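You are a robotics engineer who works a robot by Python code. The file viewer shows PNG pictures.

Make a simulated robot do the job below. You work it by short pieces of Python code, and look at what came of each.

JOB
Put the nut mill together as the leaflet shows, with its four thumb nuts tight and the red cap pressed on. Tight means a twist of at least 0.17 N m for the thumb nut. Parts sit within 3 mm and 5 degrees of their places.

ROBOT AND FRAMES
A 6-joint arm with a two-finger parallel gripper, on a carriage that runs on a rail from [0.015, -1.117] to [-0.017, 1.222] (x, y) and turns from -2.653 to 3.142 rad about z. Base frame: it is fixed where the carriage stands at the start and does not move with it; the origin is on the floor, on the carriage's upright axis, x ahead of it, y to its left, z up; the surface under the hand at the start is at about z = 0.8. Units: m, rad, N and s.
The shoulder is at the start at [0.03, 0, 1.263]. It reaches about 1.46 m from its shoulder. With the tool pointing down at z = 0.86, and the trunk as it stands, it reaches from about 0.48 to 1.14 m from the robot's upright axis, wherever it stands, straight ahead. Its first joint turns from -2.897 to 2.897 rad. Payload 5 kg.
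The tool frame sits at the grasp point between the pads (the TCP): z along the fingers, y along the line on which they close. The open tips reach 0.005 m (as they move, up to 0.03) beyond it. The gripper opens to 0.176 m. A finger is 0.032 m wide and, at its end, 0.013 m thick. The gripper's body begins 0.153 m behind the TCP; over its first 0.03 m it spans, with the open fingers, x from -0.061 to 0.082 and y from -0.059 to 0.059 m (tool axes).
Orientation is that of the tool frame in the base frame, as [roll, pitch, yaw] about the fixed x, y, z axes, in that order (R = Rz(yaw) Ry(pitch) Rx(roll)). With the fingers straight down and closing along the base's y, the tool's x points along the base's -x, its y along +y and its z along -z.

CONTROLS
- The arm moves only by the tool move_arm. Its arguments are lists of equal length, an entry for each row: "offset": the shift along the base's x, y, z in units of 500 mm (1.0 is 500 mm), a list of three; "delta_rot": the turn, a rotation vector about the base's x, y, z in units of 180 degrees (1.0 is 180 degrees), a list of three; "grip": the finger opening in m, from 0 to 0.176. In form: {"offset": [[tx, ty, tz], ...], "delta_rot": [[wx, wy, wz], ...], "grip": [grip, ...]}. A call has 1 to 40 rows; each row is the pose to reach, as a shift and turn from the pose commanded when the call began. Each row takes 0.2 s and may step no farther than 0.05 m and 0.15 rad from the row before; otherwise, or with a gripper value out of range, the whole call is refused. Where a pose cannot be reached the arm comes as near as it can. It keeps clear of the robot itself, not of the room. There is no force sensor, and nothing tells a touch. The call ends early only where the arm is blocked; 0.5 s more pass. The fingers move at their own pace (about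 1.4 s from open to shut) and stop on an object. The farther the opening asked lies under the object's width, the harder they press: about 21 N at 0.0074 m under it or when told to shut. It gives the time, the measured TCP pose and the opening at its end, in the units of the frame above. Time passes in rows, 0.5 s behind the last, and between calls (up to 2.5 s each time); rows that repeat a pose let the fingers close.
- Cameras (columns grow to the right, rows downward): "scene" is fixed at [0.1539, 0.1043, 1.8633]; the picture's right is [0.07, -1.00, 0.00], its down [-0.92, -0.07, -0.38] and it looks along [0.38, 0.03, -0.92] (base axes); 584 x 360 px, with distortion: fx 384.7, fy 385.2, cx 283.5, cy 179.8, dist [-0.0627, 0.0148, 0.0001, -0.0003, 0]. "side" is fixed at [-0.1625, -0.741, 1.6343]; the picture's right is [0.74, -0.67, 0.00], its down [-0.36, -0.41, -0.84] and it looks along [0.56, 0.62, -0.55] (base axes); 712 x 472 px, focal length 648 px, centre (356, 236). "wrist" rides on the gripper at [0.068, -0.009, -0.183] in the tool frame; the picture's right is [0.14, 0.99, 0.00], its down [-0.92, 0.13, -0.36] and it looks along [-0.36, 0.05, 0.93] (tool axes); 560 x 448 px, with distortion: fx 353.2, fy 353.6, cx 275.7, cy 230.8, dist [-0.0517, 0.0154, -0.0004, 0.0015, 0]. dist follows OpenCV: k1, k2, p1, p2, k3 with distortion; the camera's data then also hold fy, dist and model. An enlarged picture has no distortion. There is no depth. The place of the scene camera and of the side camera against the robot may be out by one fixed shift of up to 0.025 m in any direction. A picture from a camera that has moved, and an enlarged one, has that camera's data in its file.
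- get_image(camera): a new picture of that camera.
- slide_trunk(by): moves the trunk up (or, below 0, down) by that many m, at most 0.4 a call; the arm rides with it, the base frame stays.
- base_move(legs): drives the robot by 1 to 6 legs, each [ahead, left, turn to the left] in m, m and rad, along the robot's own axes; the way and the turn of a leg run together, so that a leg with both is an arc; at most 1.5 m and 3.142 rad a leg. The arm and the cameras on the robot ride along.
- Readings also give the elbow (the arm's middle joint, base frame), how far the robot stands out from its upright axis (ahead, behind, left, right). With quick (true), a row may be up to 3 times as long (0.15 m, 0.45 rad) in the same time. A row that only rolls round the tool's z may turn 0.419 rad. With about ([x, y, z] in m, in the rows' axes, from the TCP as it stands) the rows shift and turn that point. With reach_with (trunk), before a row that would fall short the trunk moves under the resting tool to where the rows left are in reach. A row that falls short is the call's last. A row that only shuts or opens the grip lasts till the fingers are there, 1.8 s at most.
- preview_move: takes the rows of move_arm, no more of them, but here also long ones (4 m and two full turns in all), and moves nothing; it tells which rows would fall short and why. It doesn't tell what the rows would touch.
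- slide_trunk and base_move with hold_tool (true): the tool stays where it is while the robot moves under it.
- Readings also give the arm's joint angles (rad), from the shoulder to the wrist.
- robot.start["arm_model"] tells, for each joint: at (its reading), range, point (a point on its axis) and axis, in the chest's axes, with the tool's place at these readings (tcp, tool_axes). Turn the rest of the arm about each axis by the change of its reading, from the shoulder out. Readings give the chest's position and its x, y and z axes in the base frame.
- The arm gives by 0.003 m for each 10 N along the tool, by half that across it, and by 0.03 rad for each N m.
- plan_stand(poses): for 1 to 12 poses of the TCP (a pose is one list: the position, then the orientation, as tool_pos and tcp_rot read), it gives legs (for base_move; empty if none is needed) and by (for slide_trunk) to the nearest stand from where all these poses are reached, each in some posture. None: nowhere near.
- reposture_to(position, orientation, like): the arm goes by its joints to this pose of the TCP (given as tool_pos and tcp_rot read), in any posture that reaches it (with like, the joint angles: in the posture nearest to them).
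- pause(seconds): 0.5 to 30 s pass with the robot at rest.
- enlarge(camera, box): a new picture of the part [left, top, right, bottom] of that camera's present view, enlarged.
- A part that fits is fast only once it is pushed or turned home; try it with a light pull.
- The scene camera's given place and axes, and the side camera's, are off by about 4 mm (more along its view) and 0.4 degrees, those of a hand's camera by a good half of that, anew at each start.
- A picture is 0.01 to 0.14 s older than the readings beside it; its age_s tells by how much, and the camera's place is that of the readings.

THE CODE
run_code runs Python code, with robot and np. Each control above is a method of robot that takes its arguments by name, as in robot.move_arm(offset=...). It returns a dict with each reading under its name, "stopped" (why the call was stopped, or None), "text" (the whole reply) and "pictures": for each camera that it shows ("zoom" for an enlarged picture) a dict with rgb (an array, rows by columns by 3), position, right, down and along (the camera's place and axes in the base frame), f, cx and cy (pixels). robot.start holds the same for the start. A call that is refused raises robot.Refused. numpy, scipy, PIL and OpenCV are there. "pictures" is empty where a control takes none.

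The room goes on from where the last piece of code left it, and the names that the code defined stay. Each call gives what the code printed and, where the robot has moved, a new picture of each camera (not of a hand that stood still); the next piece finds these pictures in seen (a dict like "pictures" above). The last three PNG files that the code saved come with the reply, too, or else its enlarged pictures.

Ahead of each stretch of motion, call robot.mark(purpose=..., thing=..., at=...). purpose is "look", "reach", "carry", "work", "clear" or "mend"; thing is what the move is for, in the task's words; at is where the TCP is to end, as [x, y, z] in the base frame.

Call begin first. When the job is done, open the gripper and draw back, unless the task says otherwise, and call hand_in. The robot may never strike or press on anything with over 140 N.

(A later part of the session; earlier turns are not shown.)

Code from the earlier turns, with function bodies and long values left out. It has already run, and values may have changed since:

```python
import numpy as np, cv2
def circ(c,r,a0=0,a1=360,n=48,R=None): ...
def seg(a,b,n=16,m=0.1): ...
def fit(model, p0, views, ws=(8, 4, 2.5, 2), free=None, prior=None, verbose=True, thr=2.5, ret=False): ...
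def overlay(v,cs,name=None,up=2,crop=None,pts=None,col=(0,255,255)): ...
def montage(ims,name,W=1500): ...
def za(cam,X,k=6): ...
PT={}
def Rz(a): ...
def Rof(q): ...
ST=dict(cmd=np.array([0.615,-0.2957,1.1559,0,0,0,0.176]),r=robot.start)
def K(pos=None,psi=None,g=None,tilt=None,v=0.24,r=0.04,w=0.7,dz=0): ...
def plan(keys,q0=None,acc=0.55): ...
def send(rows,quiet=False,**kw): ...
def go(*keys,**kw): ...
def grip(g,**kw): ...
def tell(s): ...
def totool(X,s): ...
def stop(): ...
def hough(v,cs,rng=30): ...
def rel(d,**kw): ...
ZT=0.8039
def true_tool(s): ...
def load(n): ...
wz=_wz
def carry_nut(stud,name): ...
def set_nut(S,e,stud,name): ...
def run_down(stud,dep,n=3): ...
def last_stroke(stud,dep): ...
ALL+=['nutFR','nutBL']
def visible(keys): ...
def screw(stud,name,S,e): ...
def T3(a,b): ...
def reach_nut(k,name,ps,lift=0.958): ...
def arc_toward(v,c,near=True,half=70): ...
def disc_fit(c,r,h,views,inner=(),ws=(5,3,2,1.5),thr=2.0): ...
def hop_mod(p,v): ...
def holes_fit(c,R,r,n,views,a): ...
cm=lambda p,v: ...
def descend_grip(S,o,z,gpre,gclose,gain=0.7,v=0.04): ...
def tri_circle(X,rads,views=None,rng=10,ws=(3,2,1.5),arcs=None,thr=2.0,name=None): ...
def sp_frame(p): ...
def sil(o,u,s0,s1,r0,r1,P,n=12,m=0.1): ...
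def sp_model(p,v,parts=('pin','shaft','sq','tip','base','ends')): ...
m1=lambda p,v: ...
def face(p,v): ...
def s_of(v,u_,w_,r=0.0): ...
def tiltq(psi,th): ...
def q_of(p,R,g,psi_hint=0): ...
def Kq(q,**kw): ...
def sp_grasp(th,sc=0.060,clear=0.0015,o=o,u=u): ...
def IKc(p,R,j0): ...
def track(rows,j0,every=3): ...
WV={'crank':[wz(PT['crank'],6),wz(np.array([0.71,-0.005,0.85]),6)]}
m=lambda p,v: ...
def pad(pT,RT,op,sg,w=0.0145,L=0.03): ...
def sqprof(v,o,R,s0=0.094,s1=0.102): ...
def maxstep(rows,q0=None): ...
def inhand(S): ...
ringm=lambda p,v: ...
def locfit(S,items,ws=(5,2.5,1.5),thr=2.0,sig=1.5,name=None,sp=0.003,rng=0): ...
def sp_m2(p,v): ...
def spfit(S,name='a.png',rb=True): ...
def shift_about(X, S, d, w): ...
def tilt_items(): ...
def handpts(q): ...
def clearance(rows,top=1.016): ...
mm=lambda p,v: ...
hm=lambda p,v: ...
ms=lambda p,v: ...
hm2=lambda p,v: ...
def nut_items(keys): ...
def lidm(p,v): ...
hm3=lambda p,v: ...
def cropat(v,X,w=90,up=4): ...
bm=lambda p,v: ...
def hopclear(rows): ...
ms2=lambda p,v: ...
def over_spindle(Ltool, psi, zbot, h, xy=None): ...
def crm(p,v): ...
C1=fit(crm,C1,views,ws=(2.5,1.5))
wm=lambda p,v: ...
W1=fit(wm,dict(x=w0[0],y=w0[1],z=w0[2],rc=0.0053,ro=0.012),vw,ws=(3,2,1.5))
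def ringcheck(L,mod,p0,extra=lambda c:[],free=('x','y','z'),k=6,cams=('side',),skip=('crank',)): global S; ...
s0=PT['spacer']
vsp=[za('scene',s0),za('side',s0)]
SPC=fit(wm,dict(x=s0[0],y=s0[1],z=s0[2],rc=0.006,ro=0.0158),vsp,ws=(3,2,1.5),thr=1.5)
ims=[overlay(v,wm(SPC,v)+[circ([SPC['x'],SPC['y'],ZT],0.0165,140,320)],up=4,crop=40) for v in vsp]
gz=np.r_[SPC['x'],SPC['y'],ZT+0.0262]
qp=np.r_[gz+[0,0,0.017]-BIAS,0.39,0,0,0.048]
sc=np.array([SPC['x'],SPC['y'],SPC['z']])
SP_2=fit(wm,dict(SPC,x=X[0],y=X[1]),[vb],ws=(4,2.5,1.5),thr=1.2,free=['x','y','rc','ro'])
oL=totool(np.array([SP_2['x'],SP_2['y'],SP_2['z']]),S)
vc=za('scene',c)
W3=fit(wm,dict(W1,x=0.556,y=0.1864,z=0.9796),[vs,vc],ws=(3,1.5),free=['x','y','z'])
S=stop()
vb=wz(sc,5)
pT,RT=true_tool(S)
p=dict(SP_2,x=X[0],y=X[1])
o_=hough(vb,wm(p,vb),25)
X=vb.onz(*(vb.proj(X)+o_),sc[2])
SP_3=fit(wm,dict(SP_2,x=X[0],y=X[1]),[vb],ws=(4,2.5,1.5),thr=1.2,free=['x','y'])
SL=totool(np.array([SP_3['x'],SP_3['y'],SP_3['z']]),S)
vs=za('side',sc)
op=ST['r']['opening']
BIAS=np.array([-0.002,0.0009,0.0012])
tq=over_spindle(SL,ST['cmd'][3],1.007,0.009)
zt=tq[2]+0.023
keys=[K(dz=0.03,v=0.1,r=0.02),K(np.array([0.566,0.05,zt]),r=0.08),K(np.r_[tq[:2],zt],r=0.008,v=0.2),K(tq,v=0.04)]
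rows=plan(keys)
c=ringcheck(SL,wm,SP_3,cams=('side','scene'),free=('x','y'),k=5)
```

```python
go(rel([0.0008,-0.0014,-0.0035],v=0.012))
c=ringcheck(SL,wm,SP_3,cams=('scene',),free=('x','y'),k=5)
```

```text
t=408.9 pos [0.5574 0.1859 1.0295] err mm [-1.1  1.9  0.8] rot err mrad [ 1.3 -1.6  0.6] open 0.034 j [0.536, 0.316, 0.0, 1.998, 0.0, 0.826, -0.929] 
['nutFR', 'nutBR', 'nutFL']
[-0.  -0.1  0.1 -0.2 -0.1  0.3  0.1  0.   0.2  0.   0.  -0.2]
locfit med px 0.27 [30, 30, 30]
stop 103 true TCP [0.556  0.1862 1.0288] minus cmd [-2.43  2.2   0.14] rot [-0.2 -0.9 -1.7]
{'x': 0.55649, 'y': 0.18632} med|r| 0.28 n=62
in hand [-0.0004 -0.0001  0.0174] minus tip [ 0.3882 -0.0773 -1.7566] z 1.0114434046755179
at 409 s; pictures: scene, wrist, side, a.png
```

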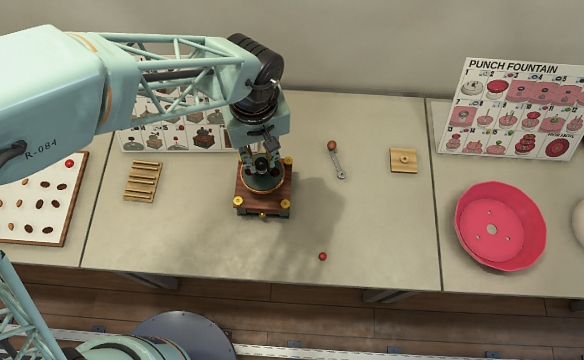

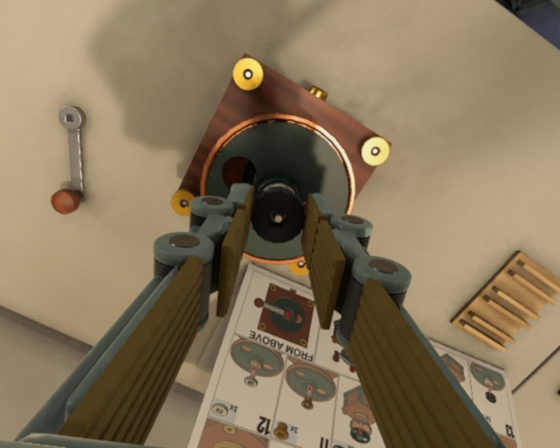

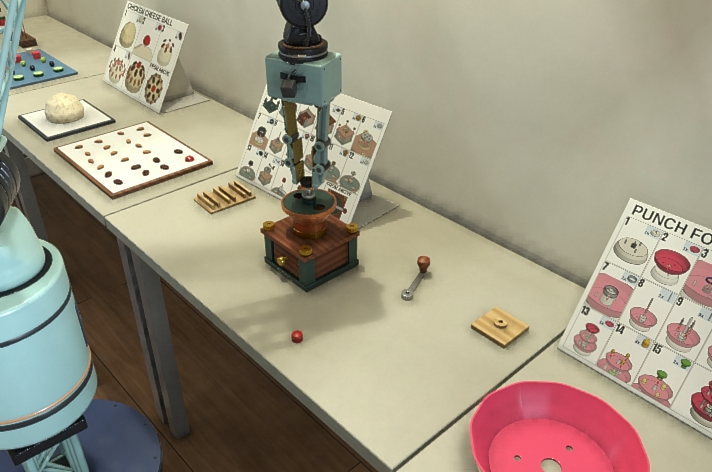

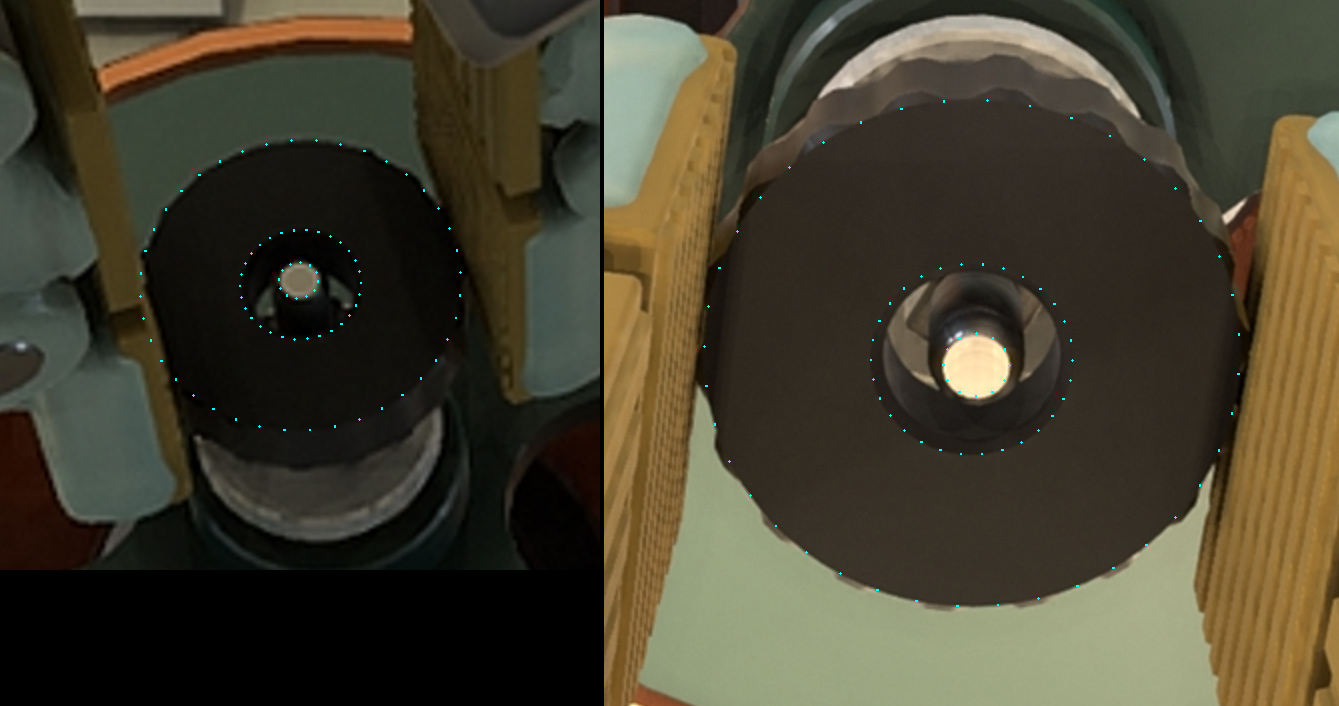

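```python
go(rel([-0.0001,0.0,-0.0214],v=0.03))
c=ringcheck(SL,wm,SP_3,cams=('side','scene'),free=('x','y'),k=5)
```

```text
t=410.1 pos [0.5576 0.1851 1.0075] err mm [-0.8  1.1  0.2] rot err mrad [-0.5 -0.2  0.6] open 0.034 j [0.536, 0.339, 0.0, 2.019, 0.0, 0.782, -0.927] 
['nutFR', 'nutBR', 'nutFL']
[ 0.2 -0.  -0.1  0.2 -0.1 -0.1  0.1  0.1  0.   0.   0.   0.1]
locfit med px 0.32 [30, 30, 30]
stop 104 true TCP [0.5567 0.1861 1.0076] minus cmd [-1.63  2.06  0.3 ] rot [-0.9 -0.7 -1.5]
{'x': 0.55718, 'y': 0.18616} med|r| 0.25 n=67
in hand [-0.0004 -0.0001  0.0174] minus tip [  1.0786  -0.2383 -23.0003] z 0.9901997244192534
at 410 s; pictures: scene, wrist, side, a.png
```

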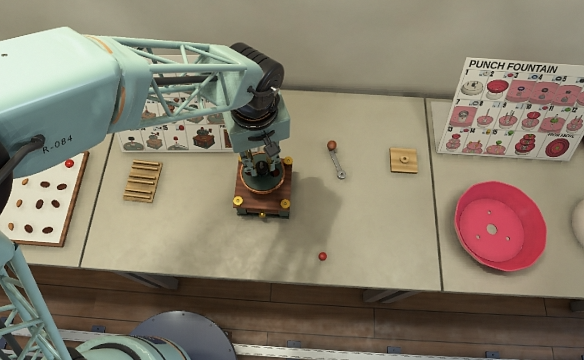

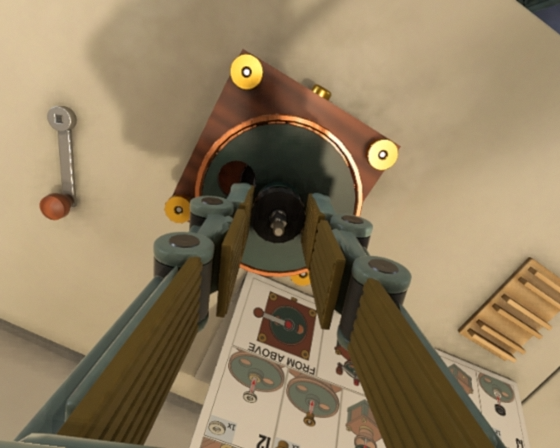

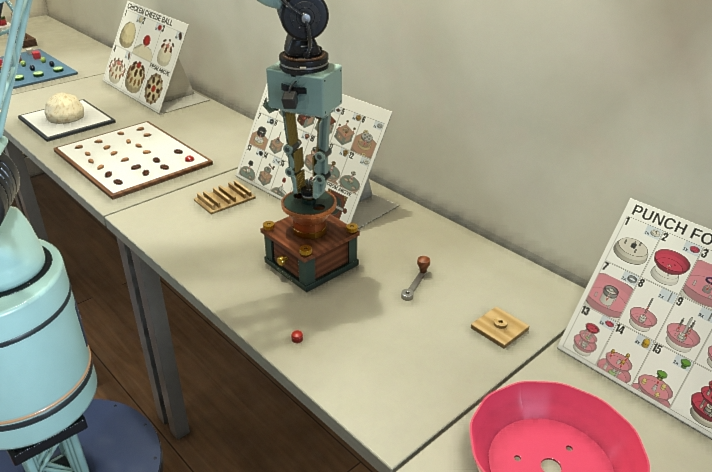

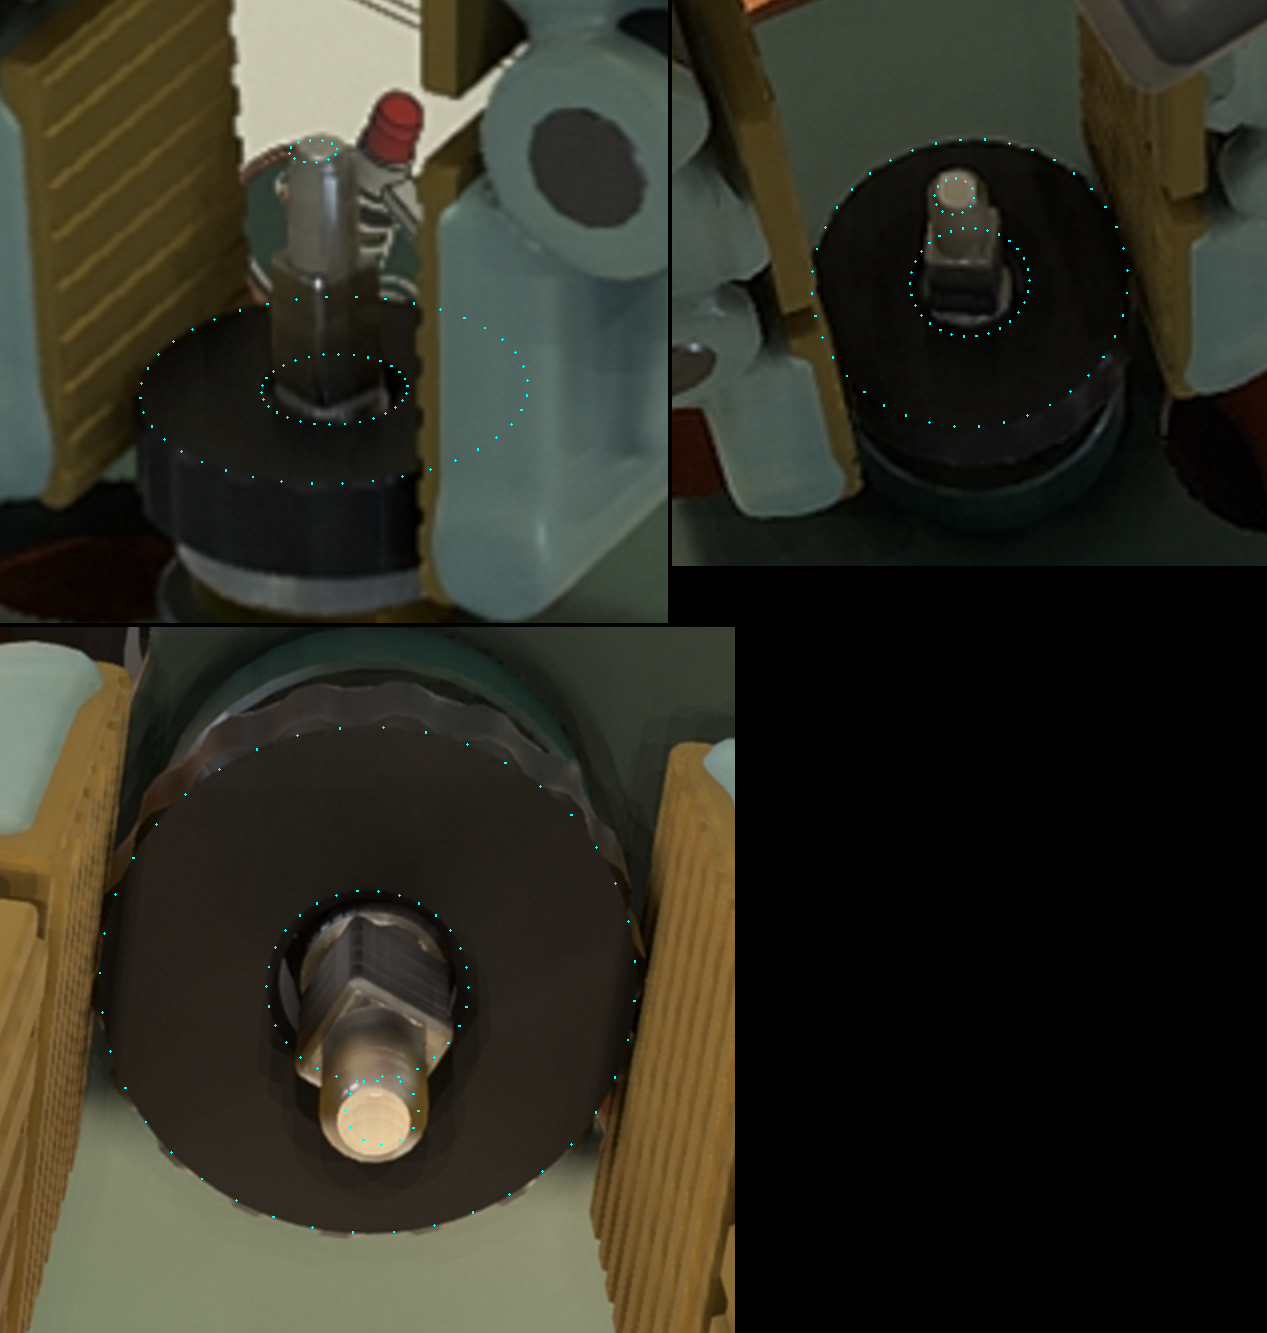

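```python
robot.mark(purpose='clear',thing='spacer',at=[float(x) for x in ST['cmd'][:3]])
grip(0.044)
S=stop(); locfit(S,nut_items(['nutFR','nutBR','nutFL']),rng=25,sp=0.0012)
vb=wz(PT['tip']-[0,0,0.012],6); vs=za('side',PT['tip']); vc=za('scene',PT['tip'])
T1=fit(lambda p,v:[circ([p['x'],p['y'],p['z']],p['r'],n=24)],dict(x=0.5563,y=0.1864,z=1.0132,r=0.002),[vb,vs,vc],ws=(6,3,1.5))
def sqm(p,v):
    c=np.array([p['x'],p['y'],0]); R=Rz(p['a']); P=R.T@(v.pose()[0]-c); out=[]
    for k in range(4):
        Q=R@Rz(k*np.pi/2); d=Q[:,0]@(v.pose()[0]-c)
        if d>0.004: out+=[seg(c+Q@[p['h'],-0.0024,z],c+Q@[p['h'],0.0024,z],10,0.0) for z in (p['zt'],)]
    return out
Q0=dict(x=T1['x'],y=T1['y'],a=0.026,h=0.0035,zt=1.0012)
montage([overlay(vb,sqm(Q0,vb)+[circ([T1['x'],T1['y'],T1['z']],T1['r'],n=24)],up=4,crop=200),overlay(vs,sqm(Q0,vs)+[circ([T1['x'],T1['y'],T1['z']],T1['r'],n=24)],up=6,crop=200),overlay(vc,sqm(Q0,vc),up=8,crop=200)],'a.png',W=2000)
WV['crank'].append(wz(np.array([0.66,-0.023,0.81]),6)); overlay(WV['crank'][-1],crm(C1,WV['crank'][-1]),'b.png',up=2)
```

```text
t=410.8 pos [0.5576 0.1851 1.0075] err mm [-0.8  1.1  0.2] rot err mrad [ 0.2 -2.1  0.6] open 0.0441 j [0.536, 0.339, 0.0, 2.019, 0.0, 0.782, -0.927] 
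[-0.1 -0.1  0.1 -0.   0.   0.1  0.   0.1 -0.   0.  -0.  -0. ]
locfit med px 0.31 [30, 18, 30]
stop 105 true TCP [0.5567 0.186  1.0076] minus cmd [-1.64  2.01  0.38] rot [-0.7 -1.8 -1.3]
{'x': 0.55635, 'y': 0.18646, 'z': 1.01335, 'r': 0.00216} med|r| 0.51 n=68
at 411 s; pictures: scene, wrist, side, a.png, b.png
```

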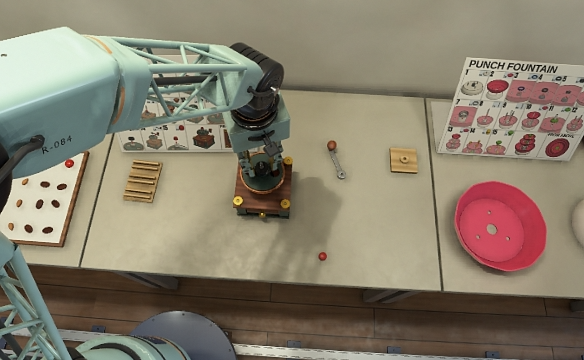

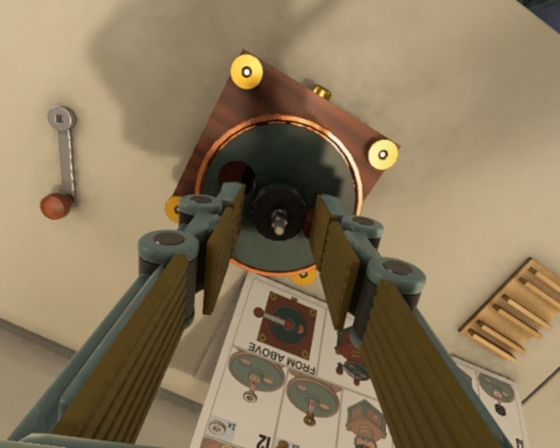

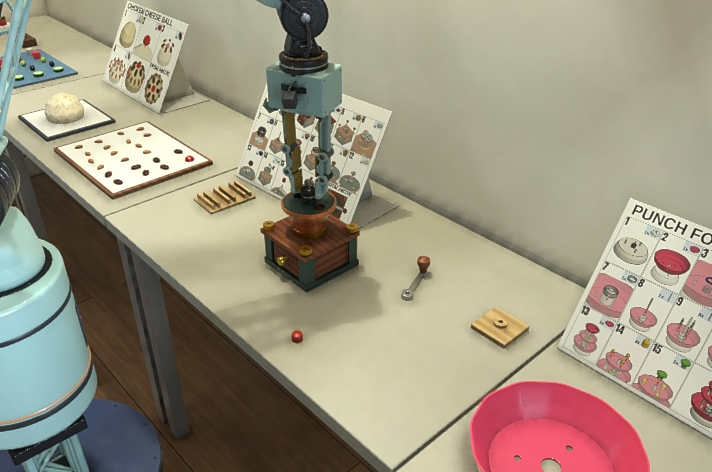

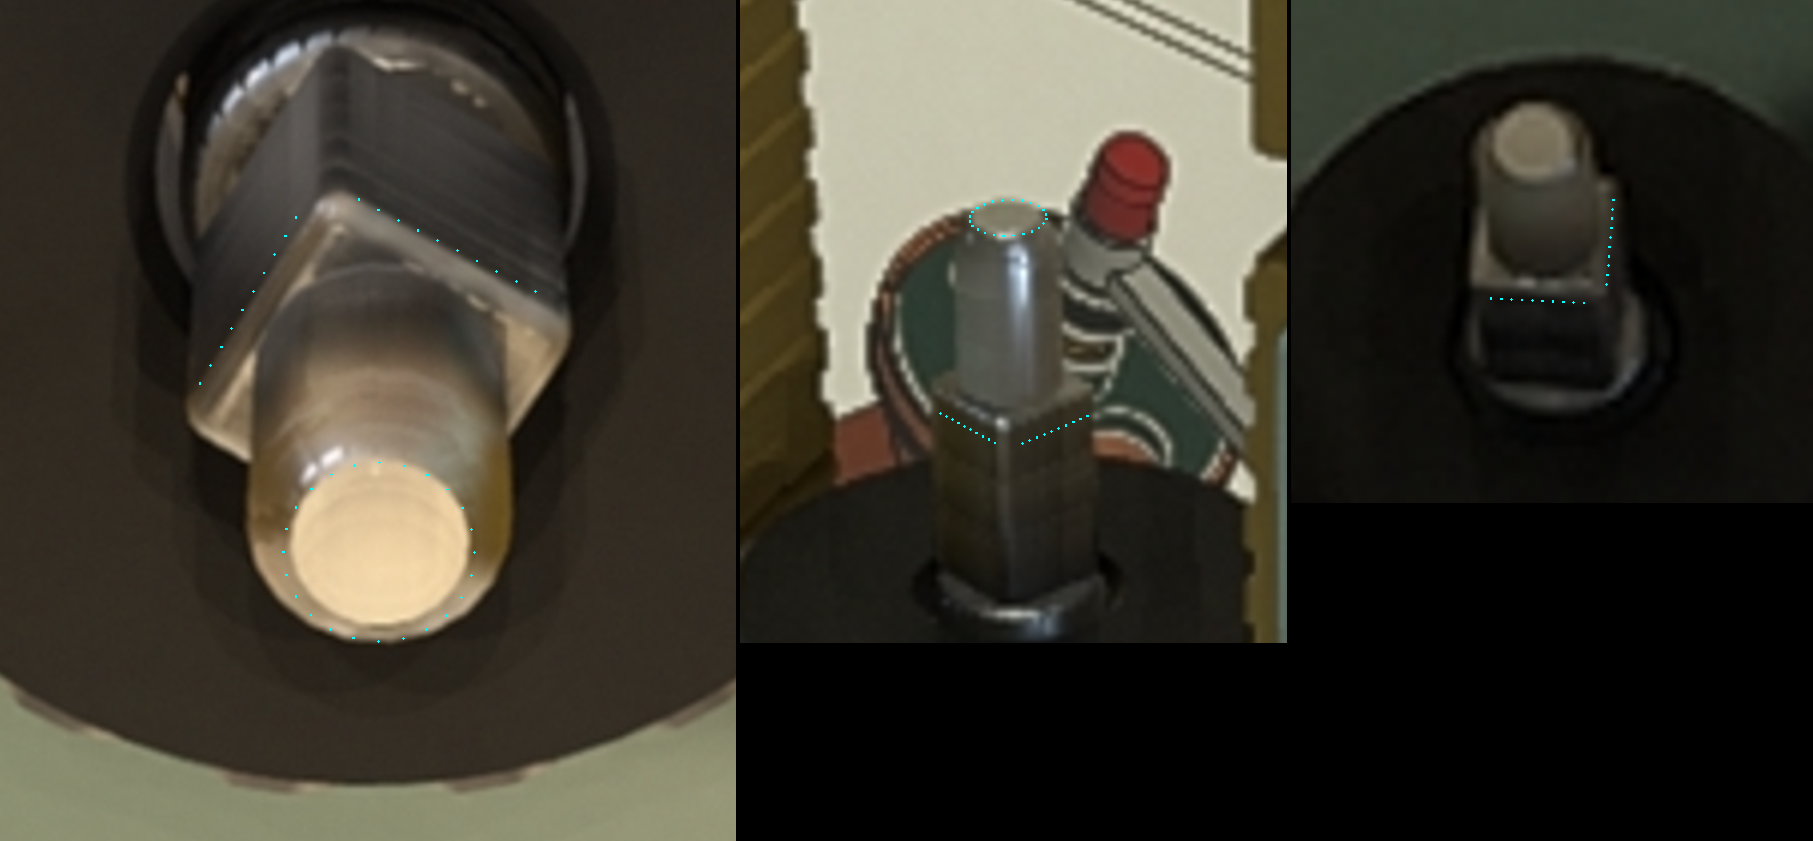

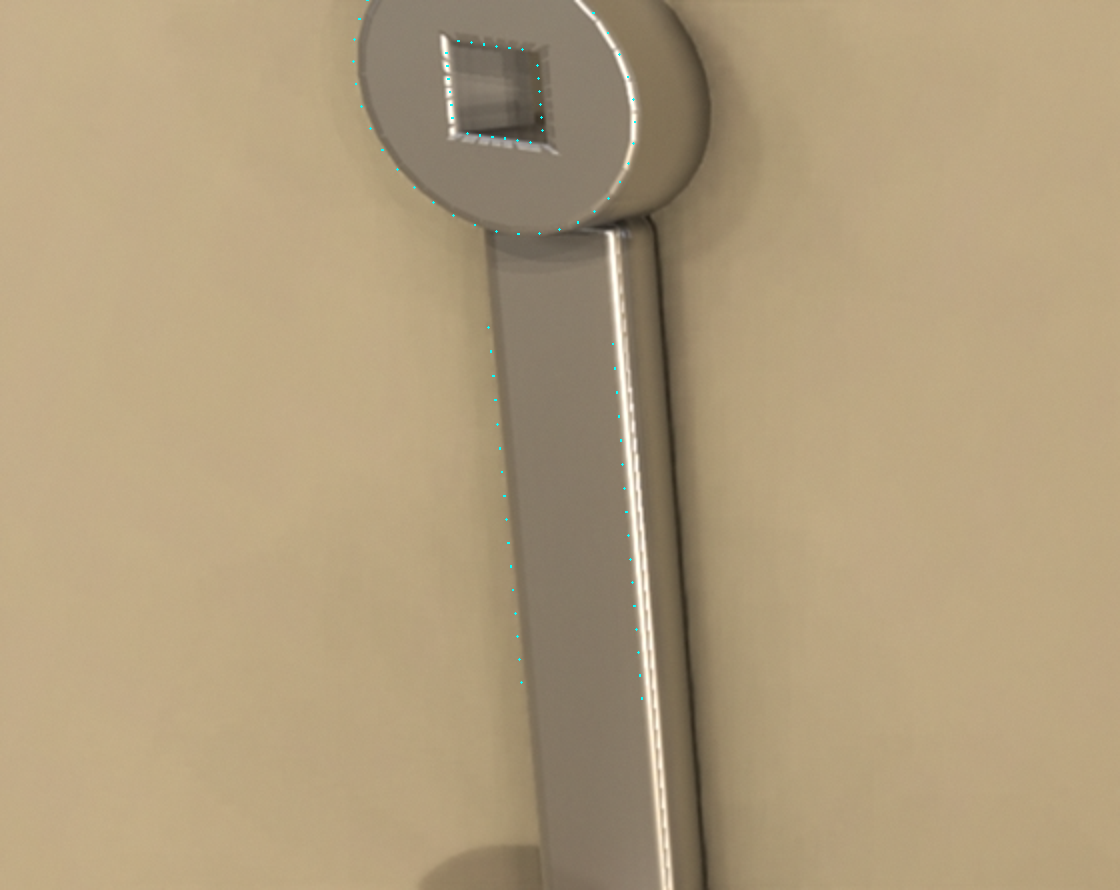

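```python
Q1=fit(sqm,dict(Q0,zt=1.0016),[vb],ws=(2.5,1.5),free=['a','x','y'],thr=1.0); print(np.degrees(Q1['a']))
PT['tip']=np.array([0.5563,0.18646,1.0133]); ALL.remove('crank')
ca=C1['a']; gz=np.r_[PT['crank'][:2]+0.032*np.array([np.cos(ca),np.sin(ca)]),ZT+0.0234]
qp=np.r_[gz+[0,0,0.016]-BIAS,ca,0,0,0.026]
keys=[K(dz=0.055,v=0.2,r=0.025),K(np.array([0.60,0.095,1.060]),r=0.05),Kq(qp,dz=0.09,r=0.07),Kq(qp,v=0.15)]
rows=plan(keys); print(len(rows),maxstep(rows),[clearance([q])['spindle'] for q in rows],hopclear(rows[2:]))
assert min(clearance([q])['spindle'] for q in rows[2:])>15 and maxstep(rows)[1]<0.149
robot.mark(purpose='reach',thing='crank',at=[float(x) for x in gz])
send(rows); S=stop(); tell(S)
C1['za']=-0.0068; C1['w']=0.006
vb=wz(PT['crank'],6); va=wz(gz-[0,0,0.02],3); print(visible(ALL))
hubm=lambda p,v:crm(p,v)[:5]
o_=hough(vb,hubm(C1,vb),35); X=vb.onz(*(vb.proj(PT['crank'])+o_),PT['crank'][2])
C2=fit(hubm,dict(C1,x=X[0],y=X[1]),[vb],ws=(3,2,1.5),free=['x','y','r','h','a'])
C2=fit(lambda p,v:crm(p,v)[6:],C2,[va],ws=(3,2,1.5),free=['a','w'])
hc=np.array([C2['x'],C2['y'],C2['z']]); print(totool(hc,S),totool(hc+Rz(C2['a'])@[0.032,0,-0.012],S))
montage([overlay(vb,hubm(C2,vb),up=2,crop=60),overlay(va,crm(C2,va),up=2)],'a.png',W=1900)
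```

```text
{'a': -0.01697, 'x': 0.55632, 'y': 0.1865} med|r| 0.06 n=20
-0.9720279699344154
11 (np.float64(0.04696064502799105), 0.0004866928881368777) [19, 20, 23, 55, 83, 116, 151, 178, 182, 181, 181] 59
t=413.7 pos [ 0.6616 -0.0231  0.8432] err mm [0.2 1.4 1.1] rot err mrad [-4.7  4.5  2.7] open 0.0252 j [0.688, 0.747, 0.0, 1.646, -0.005, 0.749, -1.079] 
stop 106 true TCP [ 0.6597 -0.0225  0.8433] minus cmd [-1.63  1.92  1.19] rot [-3.7  4.3  1.5]
[]
{'x': 0.63005, 'y': -0.03577, 'r': 0.01247, 'h': 0.004, 'a': 0.38733} med|r| 0.15 n=63
{'a': 0.37731, 'w': 0.00639} med|r| 0.55 n=30
[ 0.0323 -0.0008  0.0277] [ 0.0003 -0.0013  0.0395]
at 414 s; pictures: scene, wrist, side, a.png
```

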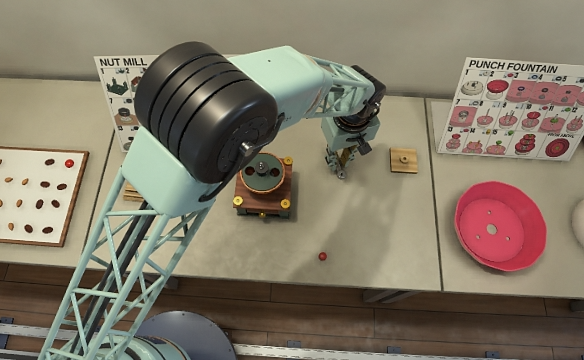

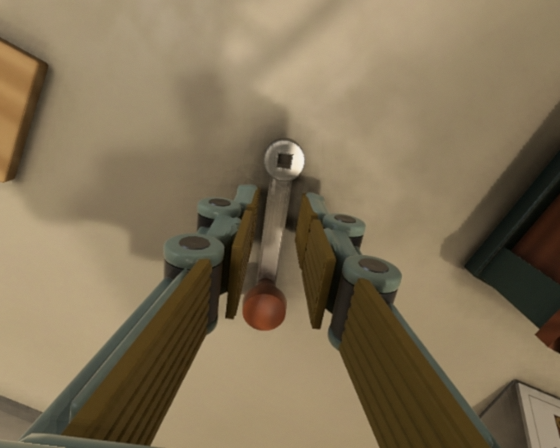

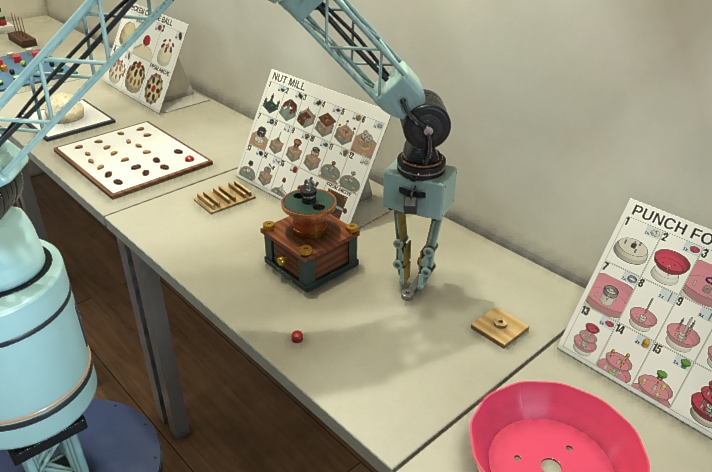

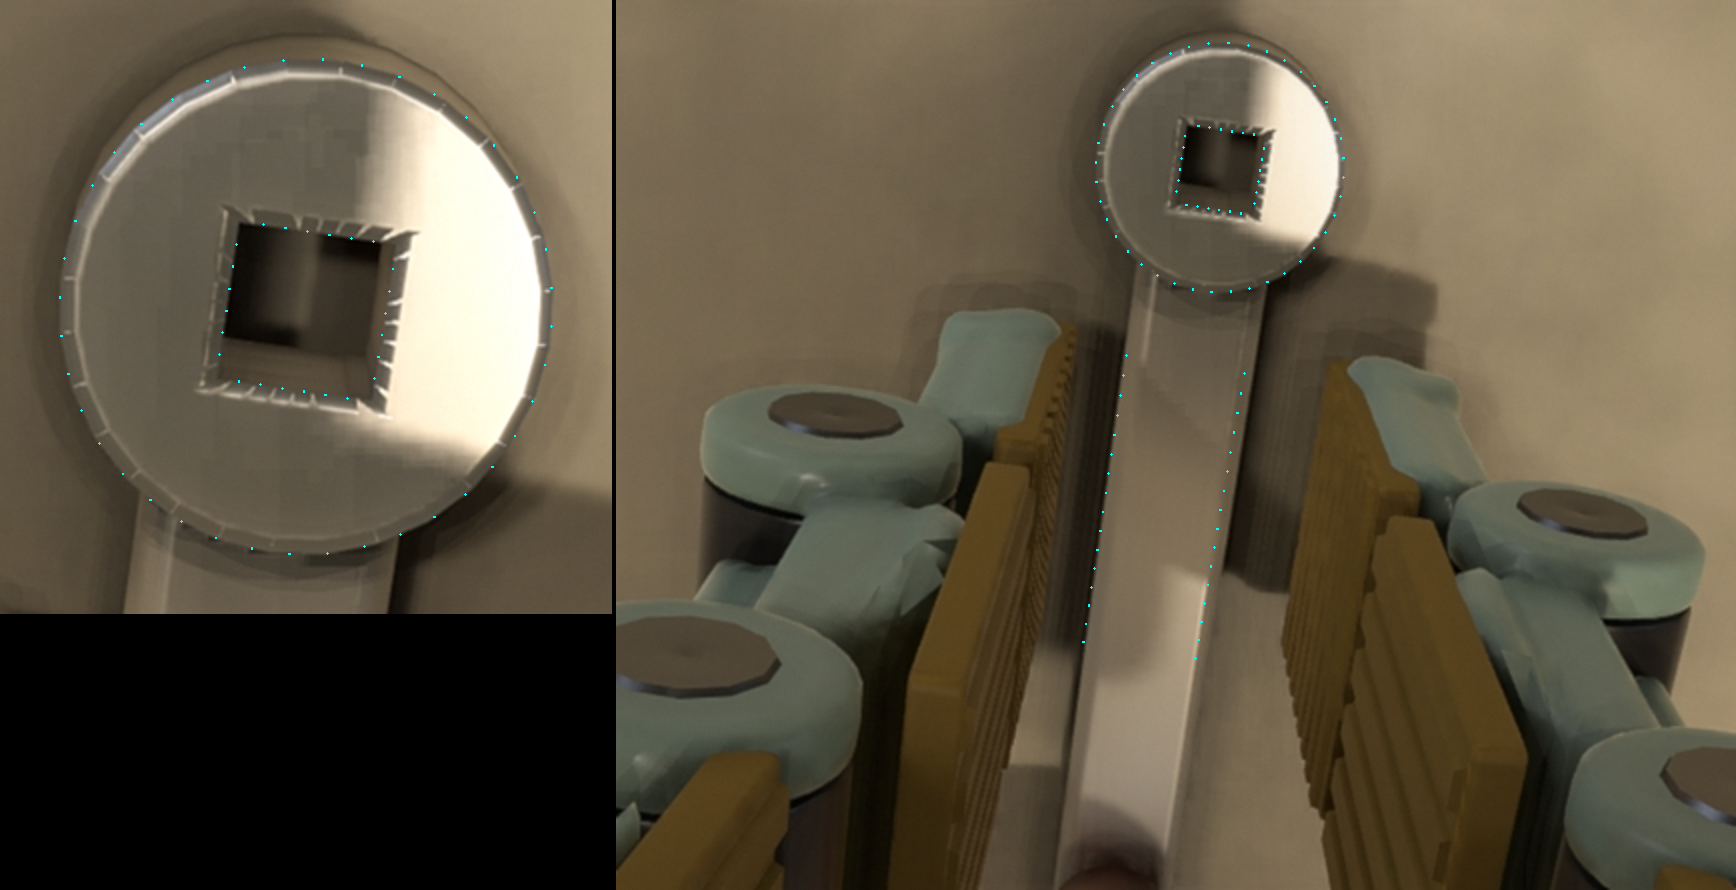

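```python
descend_grip(S,[0,-0.0007],ZT+0.0236,0.021,0.002)
S=stop(); tell(S); pT,RT=true_tool(S)
vb=wz(PT['crank'],6); va=wz(gz-[0,0,0.02],2.5); vs=za('side',gz-[0,0,0.02])
C1['w']=0.007; o_=hough(vb,hubm(C2,vb),35); X=vb.onz(*(vb.proj(hc)+o_),hc[2])
C3=fit(hubm,dict(C2,x=X[0],y=X[1],a=0.39,w=0.007),[vb],ws=(3,2,1.5),free=['x','y','a'])
C3=fit(lambda p,v:crm(p,v)[5:6],dict(C3,a=0.392),[va,vs],ws=(5,3,1.5),free=['a'])
hc=np.array([C3['x'],C3['y'],C3['z']]); CL=totool(hc,S); print(CL,C3['a']-ST['cmd'][3]); op=ST['r']['opening']
montage([overlay(vb,hubm(C3,vb),up=1,crop=60),overlay(va,crm(C3,va),up=1),overlay(vs,crm(C3,vs)+pad(pT,RT,op,1,w=0.0155,L=0.01)+pad(pT,RT,op,-1,w=0.0155,L=0.01),up=3,crop=60)],'a.png',W=1900)
```

```text
t=414.6 pos [ 0.6612 -0.0241  0.8288] err mm [-0.4  0.8  2.5] rot err mrad [-2.8  5.3  2.7] open 0.0203 j [0.688, 0.764, 0.0, 1.648, -0.003, 0.731, -1.08] 
t=415.7 pos [ 0.6617 -0.0241  0.8286] err mm [0.1 0.8 2.3] rot err mrad [-2.1  3.5  2.7] open 0.014 j [0.688, 0.764, 0.0, 1.648, -0.003, 0.73, -1.082] 
stop 107 true TCP [ 0.6594 -0.0237  0.8283] minus cmd [-2.11  1.26  2.02] rot [-1.4  3.5  1.5]
{'x': 0.62996, 'y': -0.03594, 'a': 0.39068} med|r| 0.18 n=64
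{'a': 0.39329} med|r| 0.72 n=20
[ 0.0319 -0.      0.0127] 0.001358814864335145
at 416 s; pictures: scene, wrist, side, a.png
```

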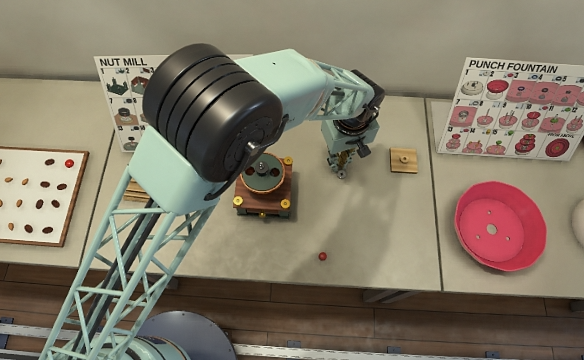

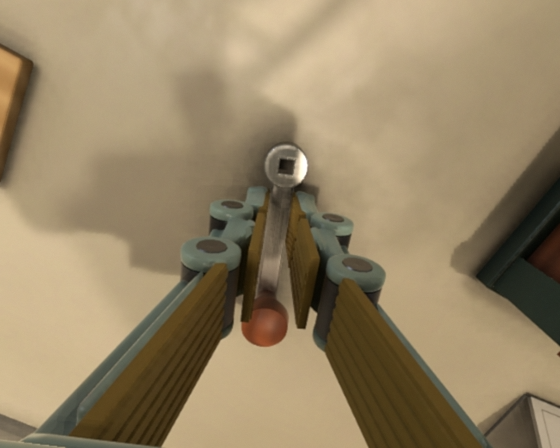

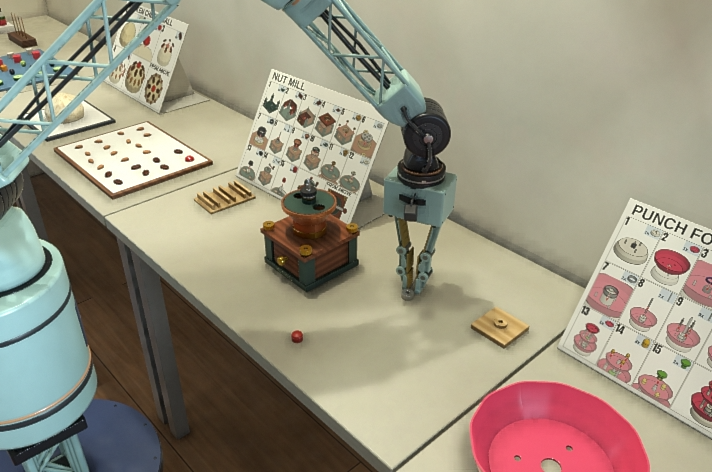

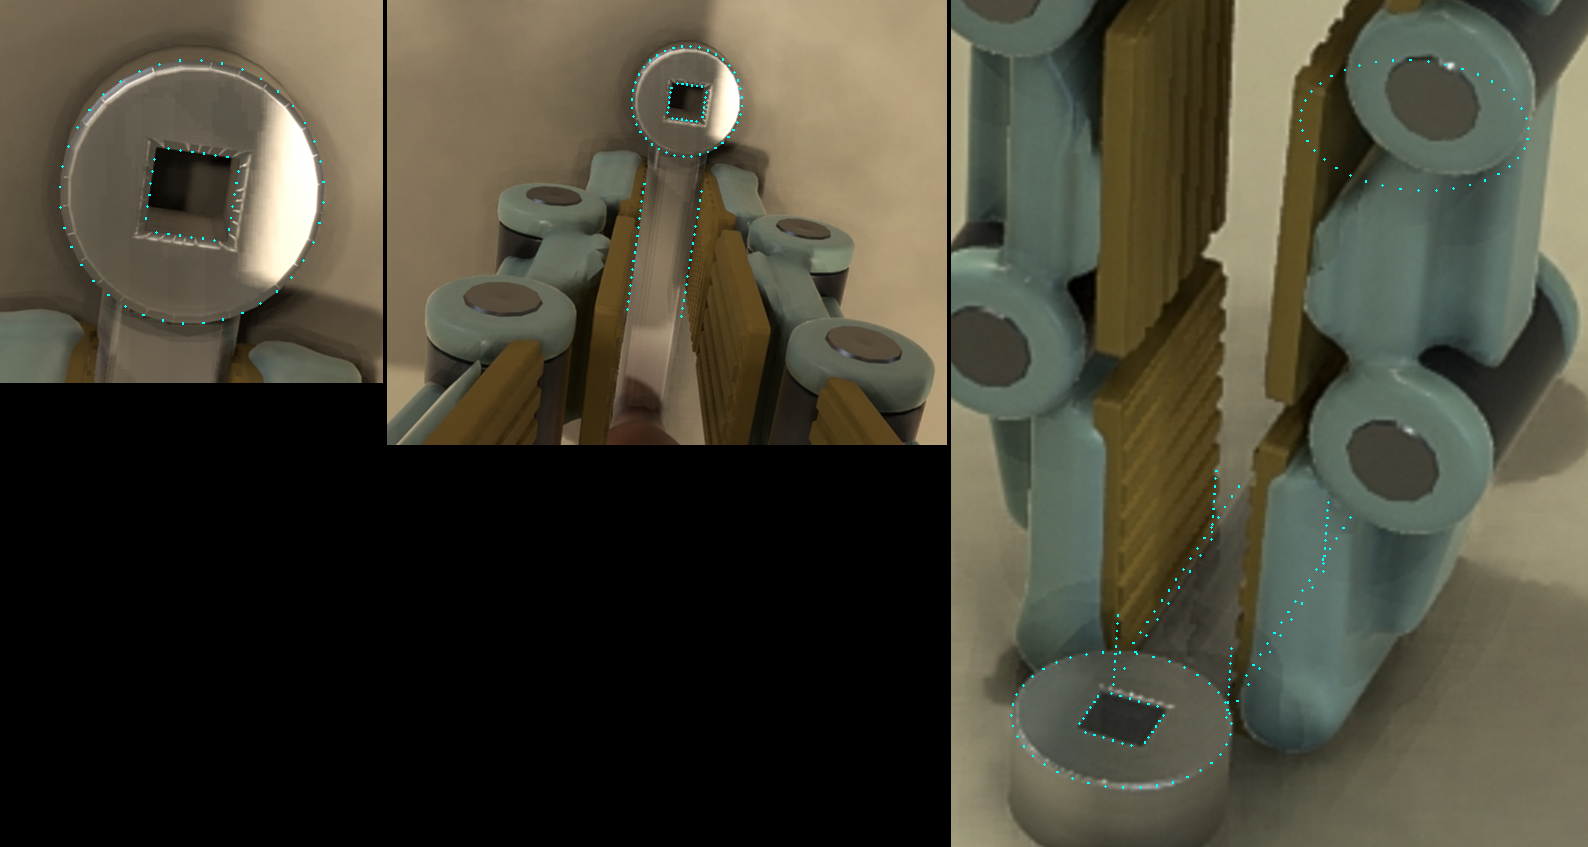

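```python
psc=-np.pi/2+0.004
BIAS=np.array([-0.0021,0.0014,0.0011])
tq=over_spindle(CL,psc,1.0168,0.012); zt=tq[2]+0.014; print(tq)
keys=[K(dz=0.012,v=0.05,r=0.005),K(dz=0.04,v=0.15,r=0.03),K(np.array([0.585,0.095,zt]),-1.3,r=0.06),K(np.r_[tq[:2],zt],psc,r=0.01,v=0.2),K(tq,v=0.04)]
rows=plan(keys); print(len(rows),maxstep(rows),hopclear(rows))
for q in rows:
    h_=q[:3]+Rof(q)@(CL+[0,0,0.012]); print(round(np.hypot(h_[0]-0.556,h_[1]-0.186)*1000),round(h_[2],3),end=' | ')
assert hopclear(rows)>25 and maxstep(rows)[1]<0.149
robot.mark(purpose='carry',thing='crank',at=[float(tq[0]),float(tq[1]),float(tq[2]-0.027)])
send(rows)
C3['a']=psc
c=ringcheck(CL,hubm,C3,cams=('scene','side'),free=('x','y','a'),extra=lambda c:[circ(c-[0,0,0.012],0.0125,140,280)])
```

```text
[0.5586 0.1532 1.0404]
19 (np.float64(0.02970439626726991), 0.1377349514146625) 58
236 0.81 | 236 0.82 | 235 0.843 | 224 0.864 | 209 0.879 | 193 0.893 | 178 0.907 | 163 0.922 | 148 0.936 | 134 0.95 | 120 0.965 | 107 0.979 | 94 0.993 | 81 1.008 | 68 1.021 | 47 1.028 | 18 1.03 | 3 1.024 | 3 1.016 | t=419.9 pos [0.5583 0.1548 1.0404] err mm [-0.3  1.6  0. ] rot err mrad [1.  2.6 1.2] open 0.014 j [0.576, 0.328, 0.0, 1.946, 0.0, 0.867, 0.988] 
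['block', 'nutFR', 'nutBL', 'nutFL']
[ 0.1  0.3 -0.3 -0.1 -0.  -0.2  0.2  0.1 -0.4 -0.1 -0.7  0.3  0.1 -0. ]
locfit med px 0.35 [30, 30, 30, 30]
stop 108 true TCP [0.5578 0.1555 1.0413] minus cmd [-0.81  2.29  0.87] rot [0.7 1.3 0.6]
{'x': 0.55749, 'y': 0.18738, 'a': -1.56614} med|r| 0.18 n=64
in hand [ 0.0319 -0.0001  0.0127] minus tip [ 1.1939  0.9242 15.2933] z 1.0285933034553296
at 420 s; pictures: scene, wrist, side, a.png
```

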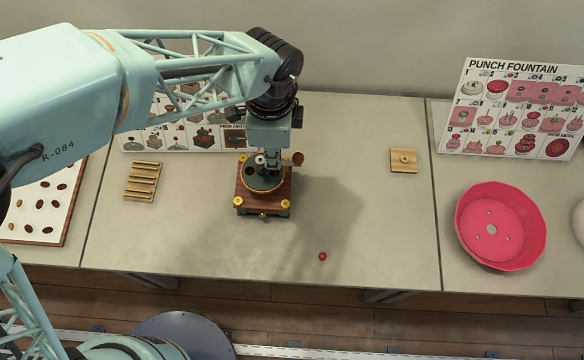

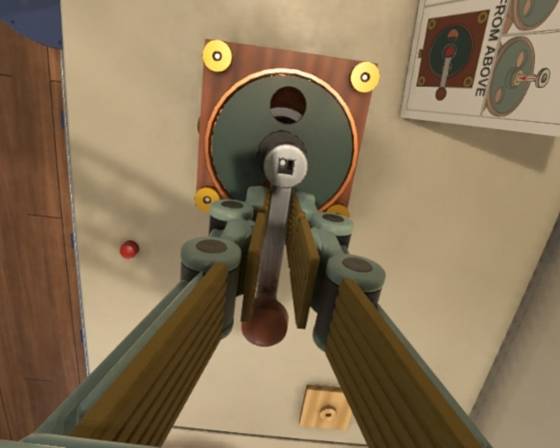

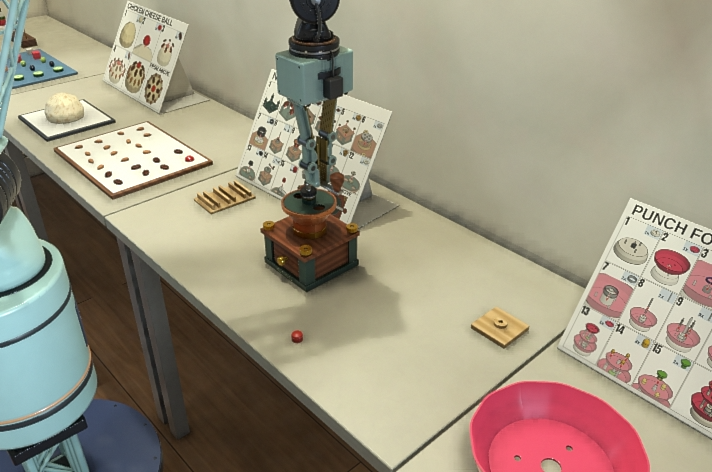

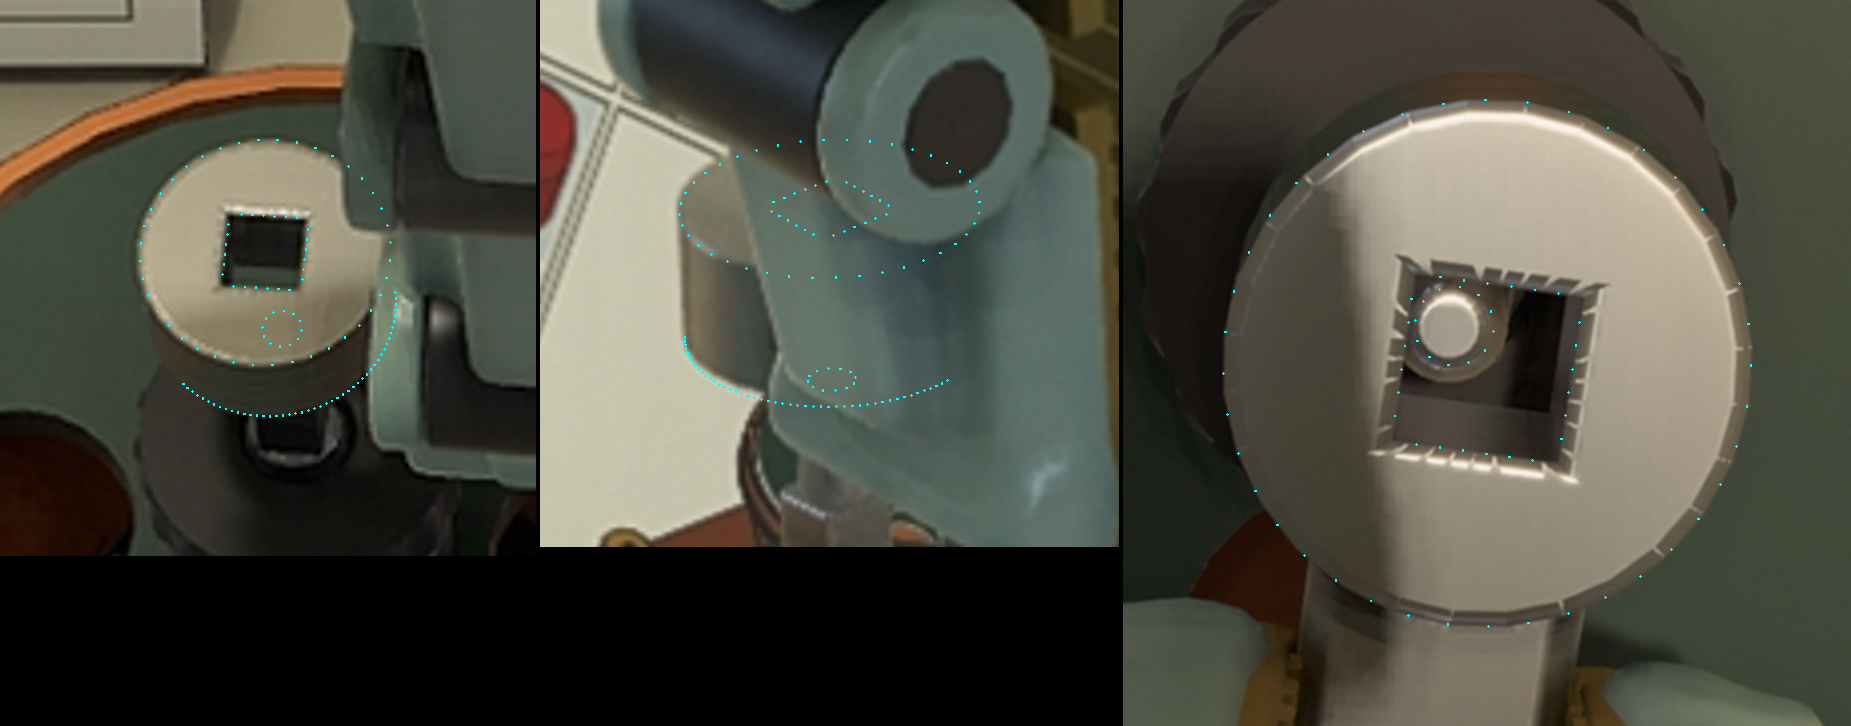

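```python
go(rel([-0.0009,-0.0007,-0.0025],v=0.012,r=0.001),rel([-0.0009,-0.0007,-0.0122],v=0.02))
c=ringcheck(CL,hubm,C3,cams=('scene',),free=('x','y','a'),extra=lambda c:[circ(c-[0,0,0.012],0.0125,140,280)])
```

```text
t=420.9 pos [0.5581 0.1544 1.0282] err mm [0.4 1.9 0. ] rot err mrad [1.  0.6 2.2] open 0.014 j [0.578, 0.34, 0.0, 1.96, -0.002, 0.841, 0.984] 
['block', 'nutFR', 'nutBL', 'nutFL']
[ 0.1 -0.1 -0.2  0.3  0.  -0.3  0.1  0.1 -0.4  0.3 -0.3  0.1  0.   0.4]
locfit med px 0.37 [30, 30, 30, 30]
stop 109 true TCP [0.5569 0.1542 1.0283] minus cmd [-0.74  1.75  0.15] rot [0.8 1.1 2. ]
{'x': 0.55663, 'y': 0.18614, 'a': -1.56526} med|r| 0.17 n=64
in hand [ 0.0319 -0.0001  0.0127] minus tip [ 0.3284 -0.3209  2.3758] z 1.0156758376828046
at 421 s; pictures: scene, wrist, side, a.png
```

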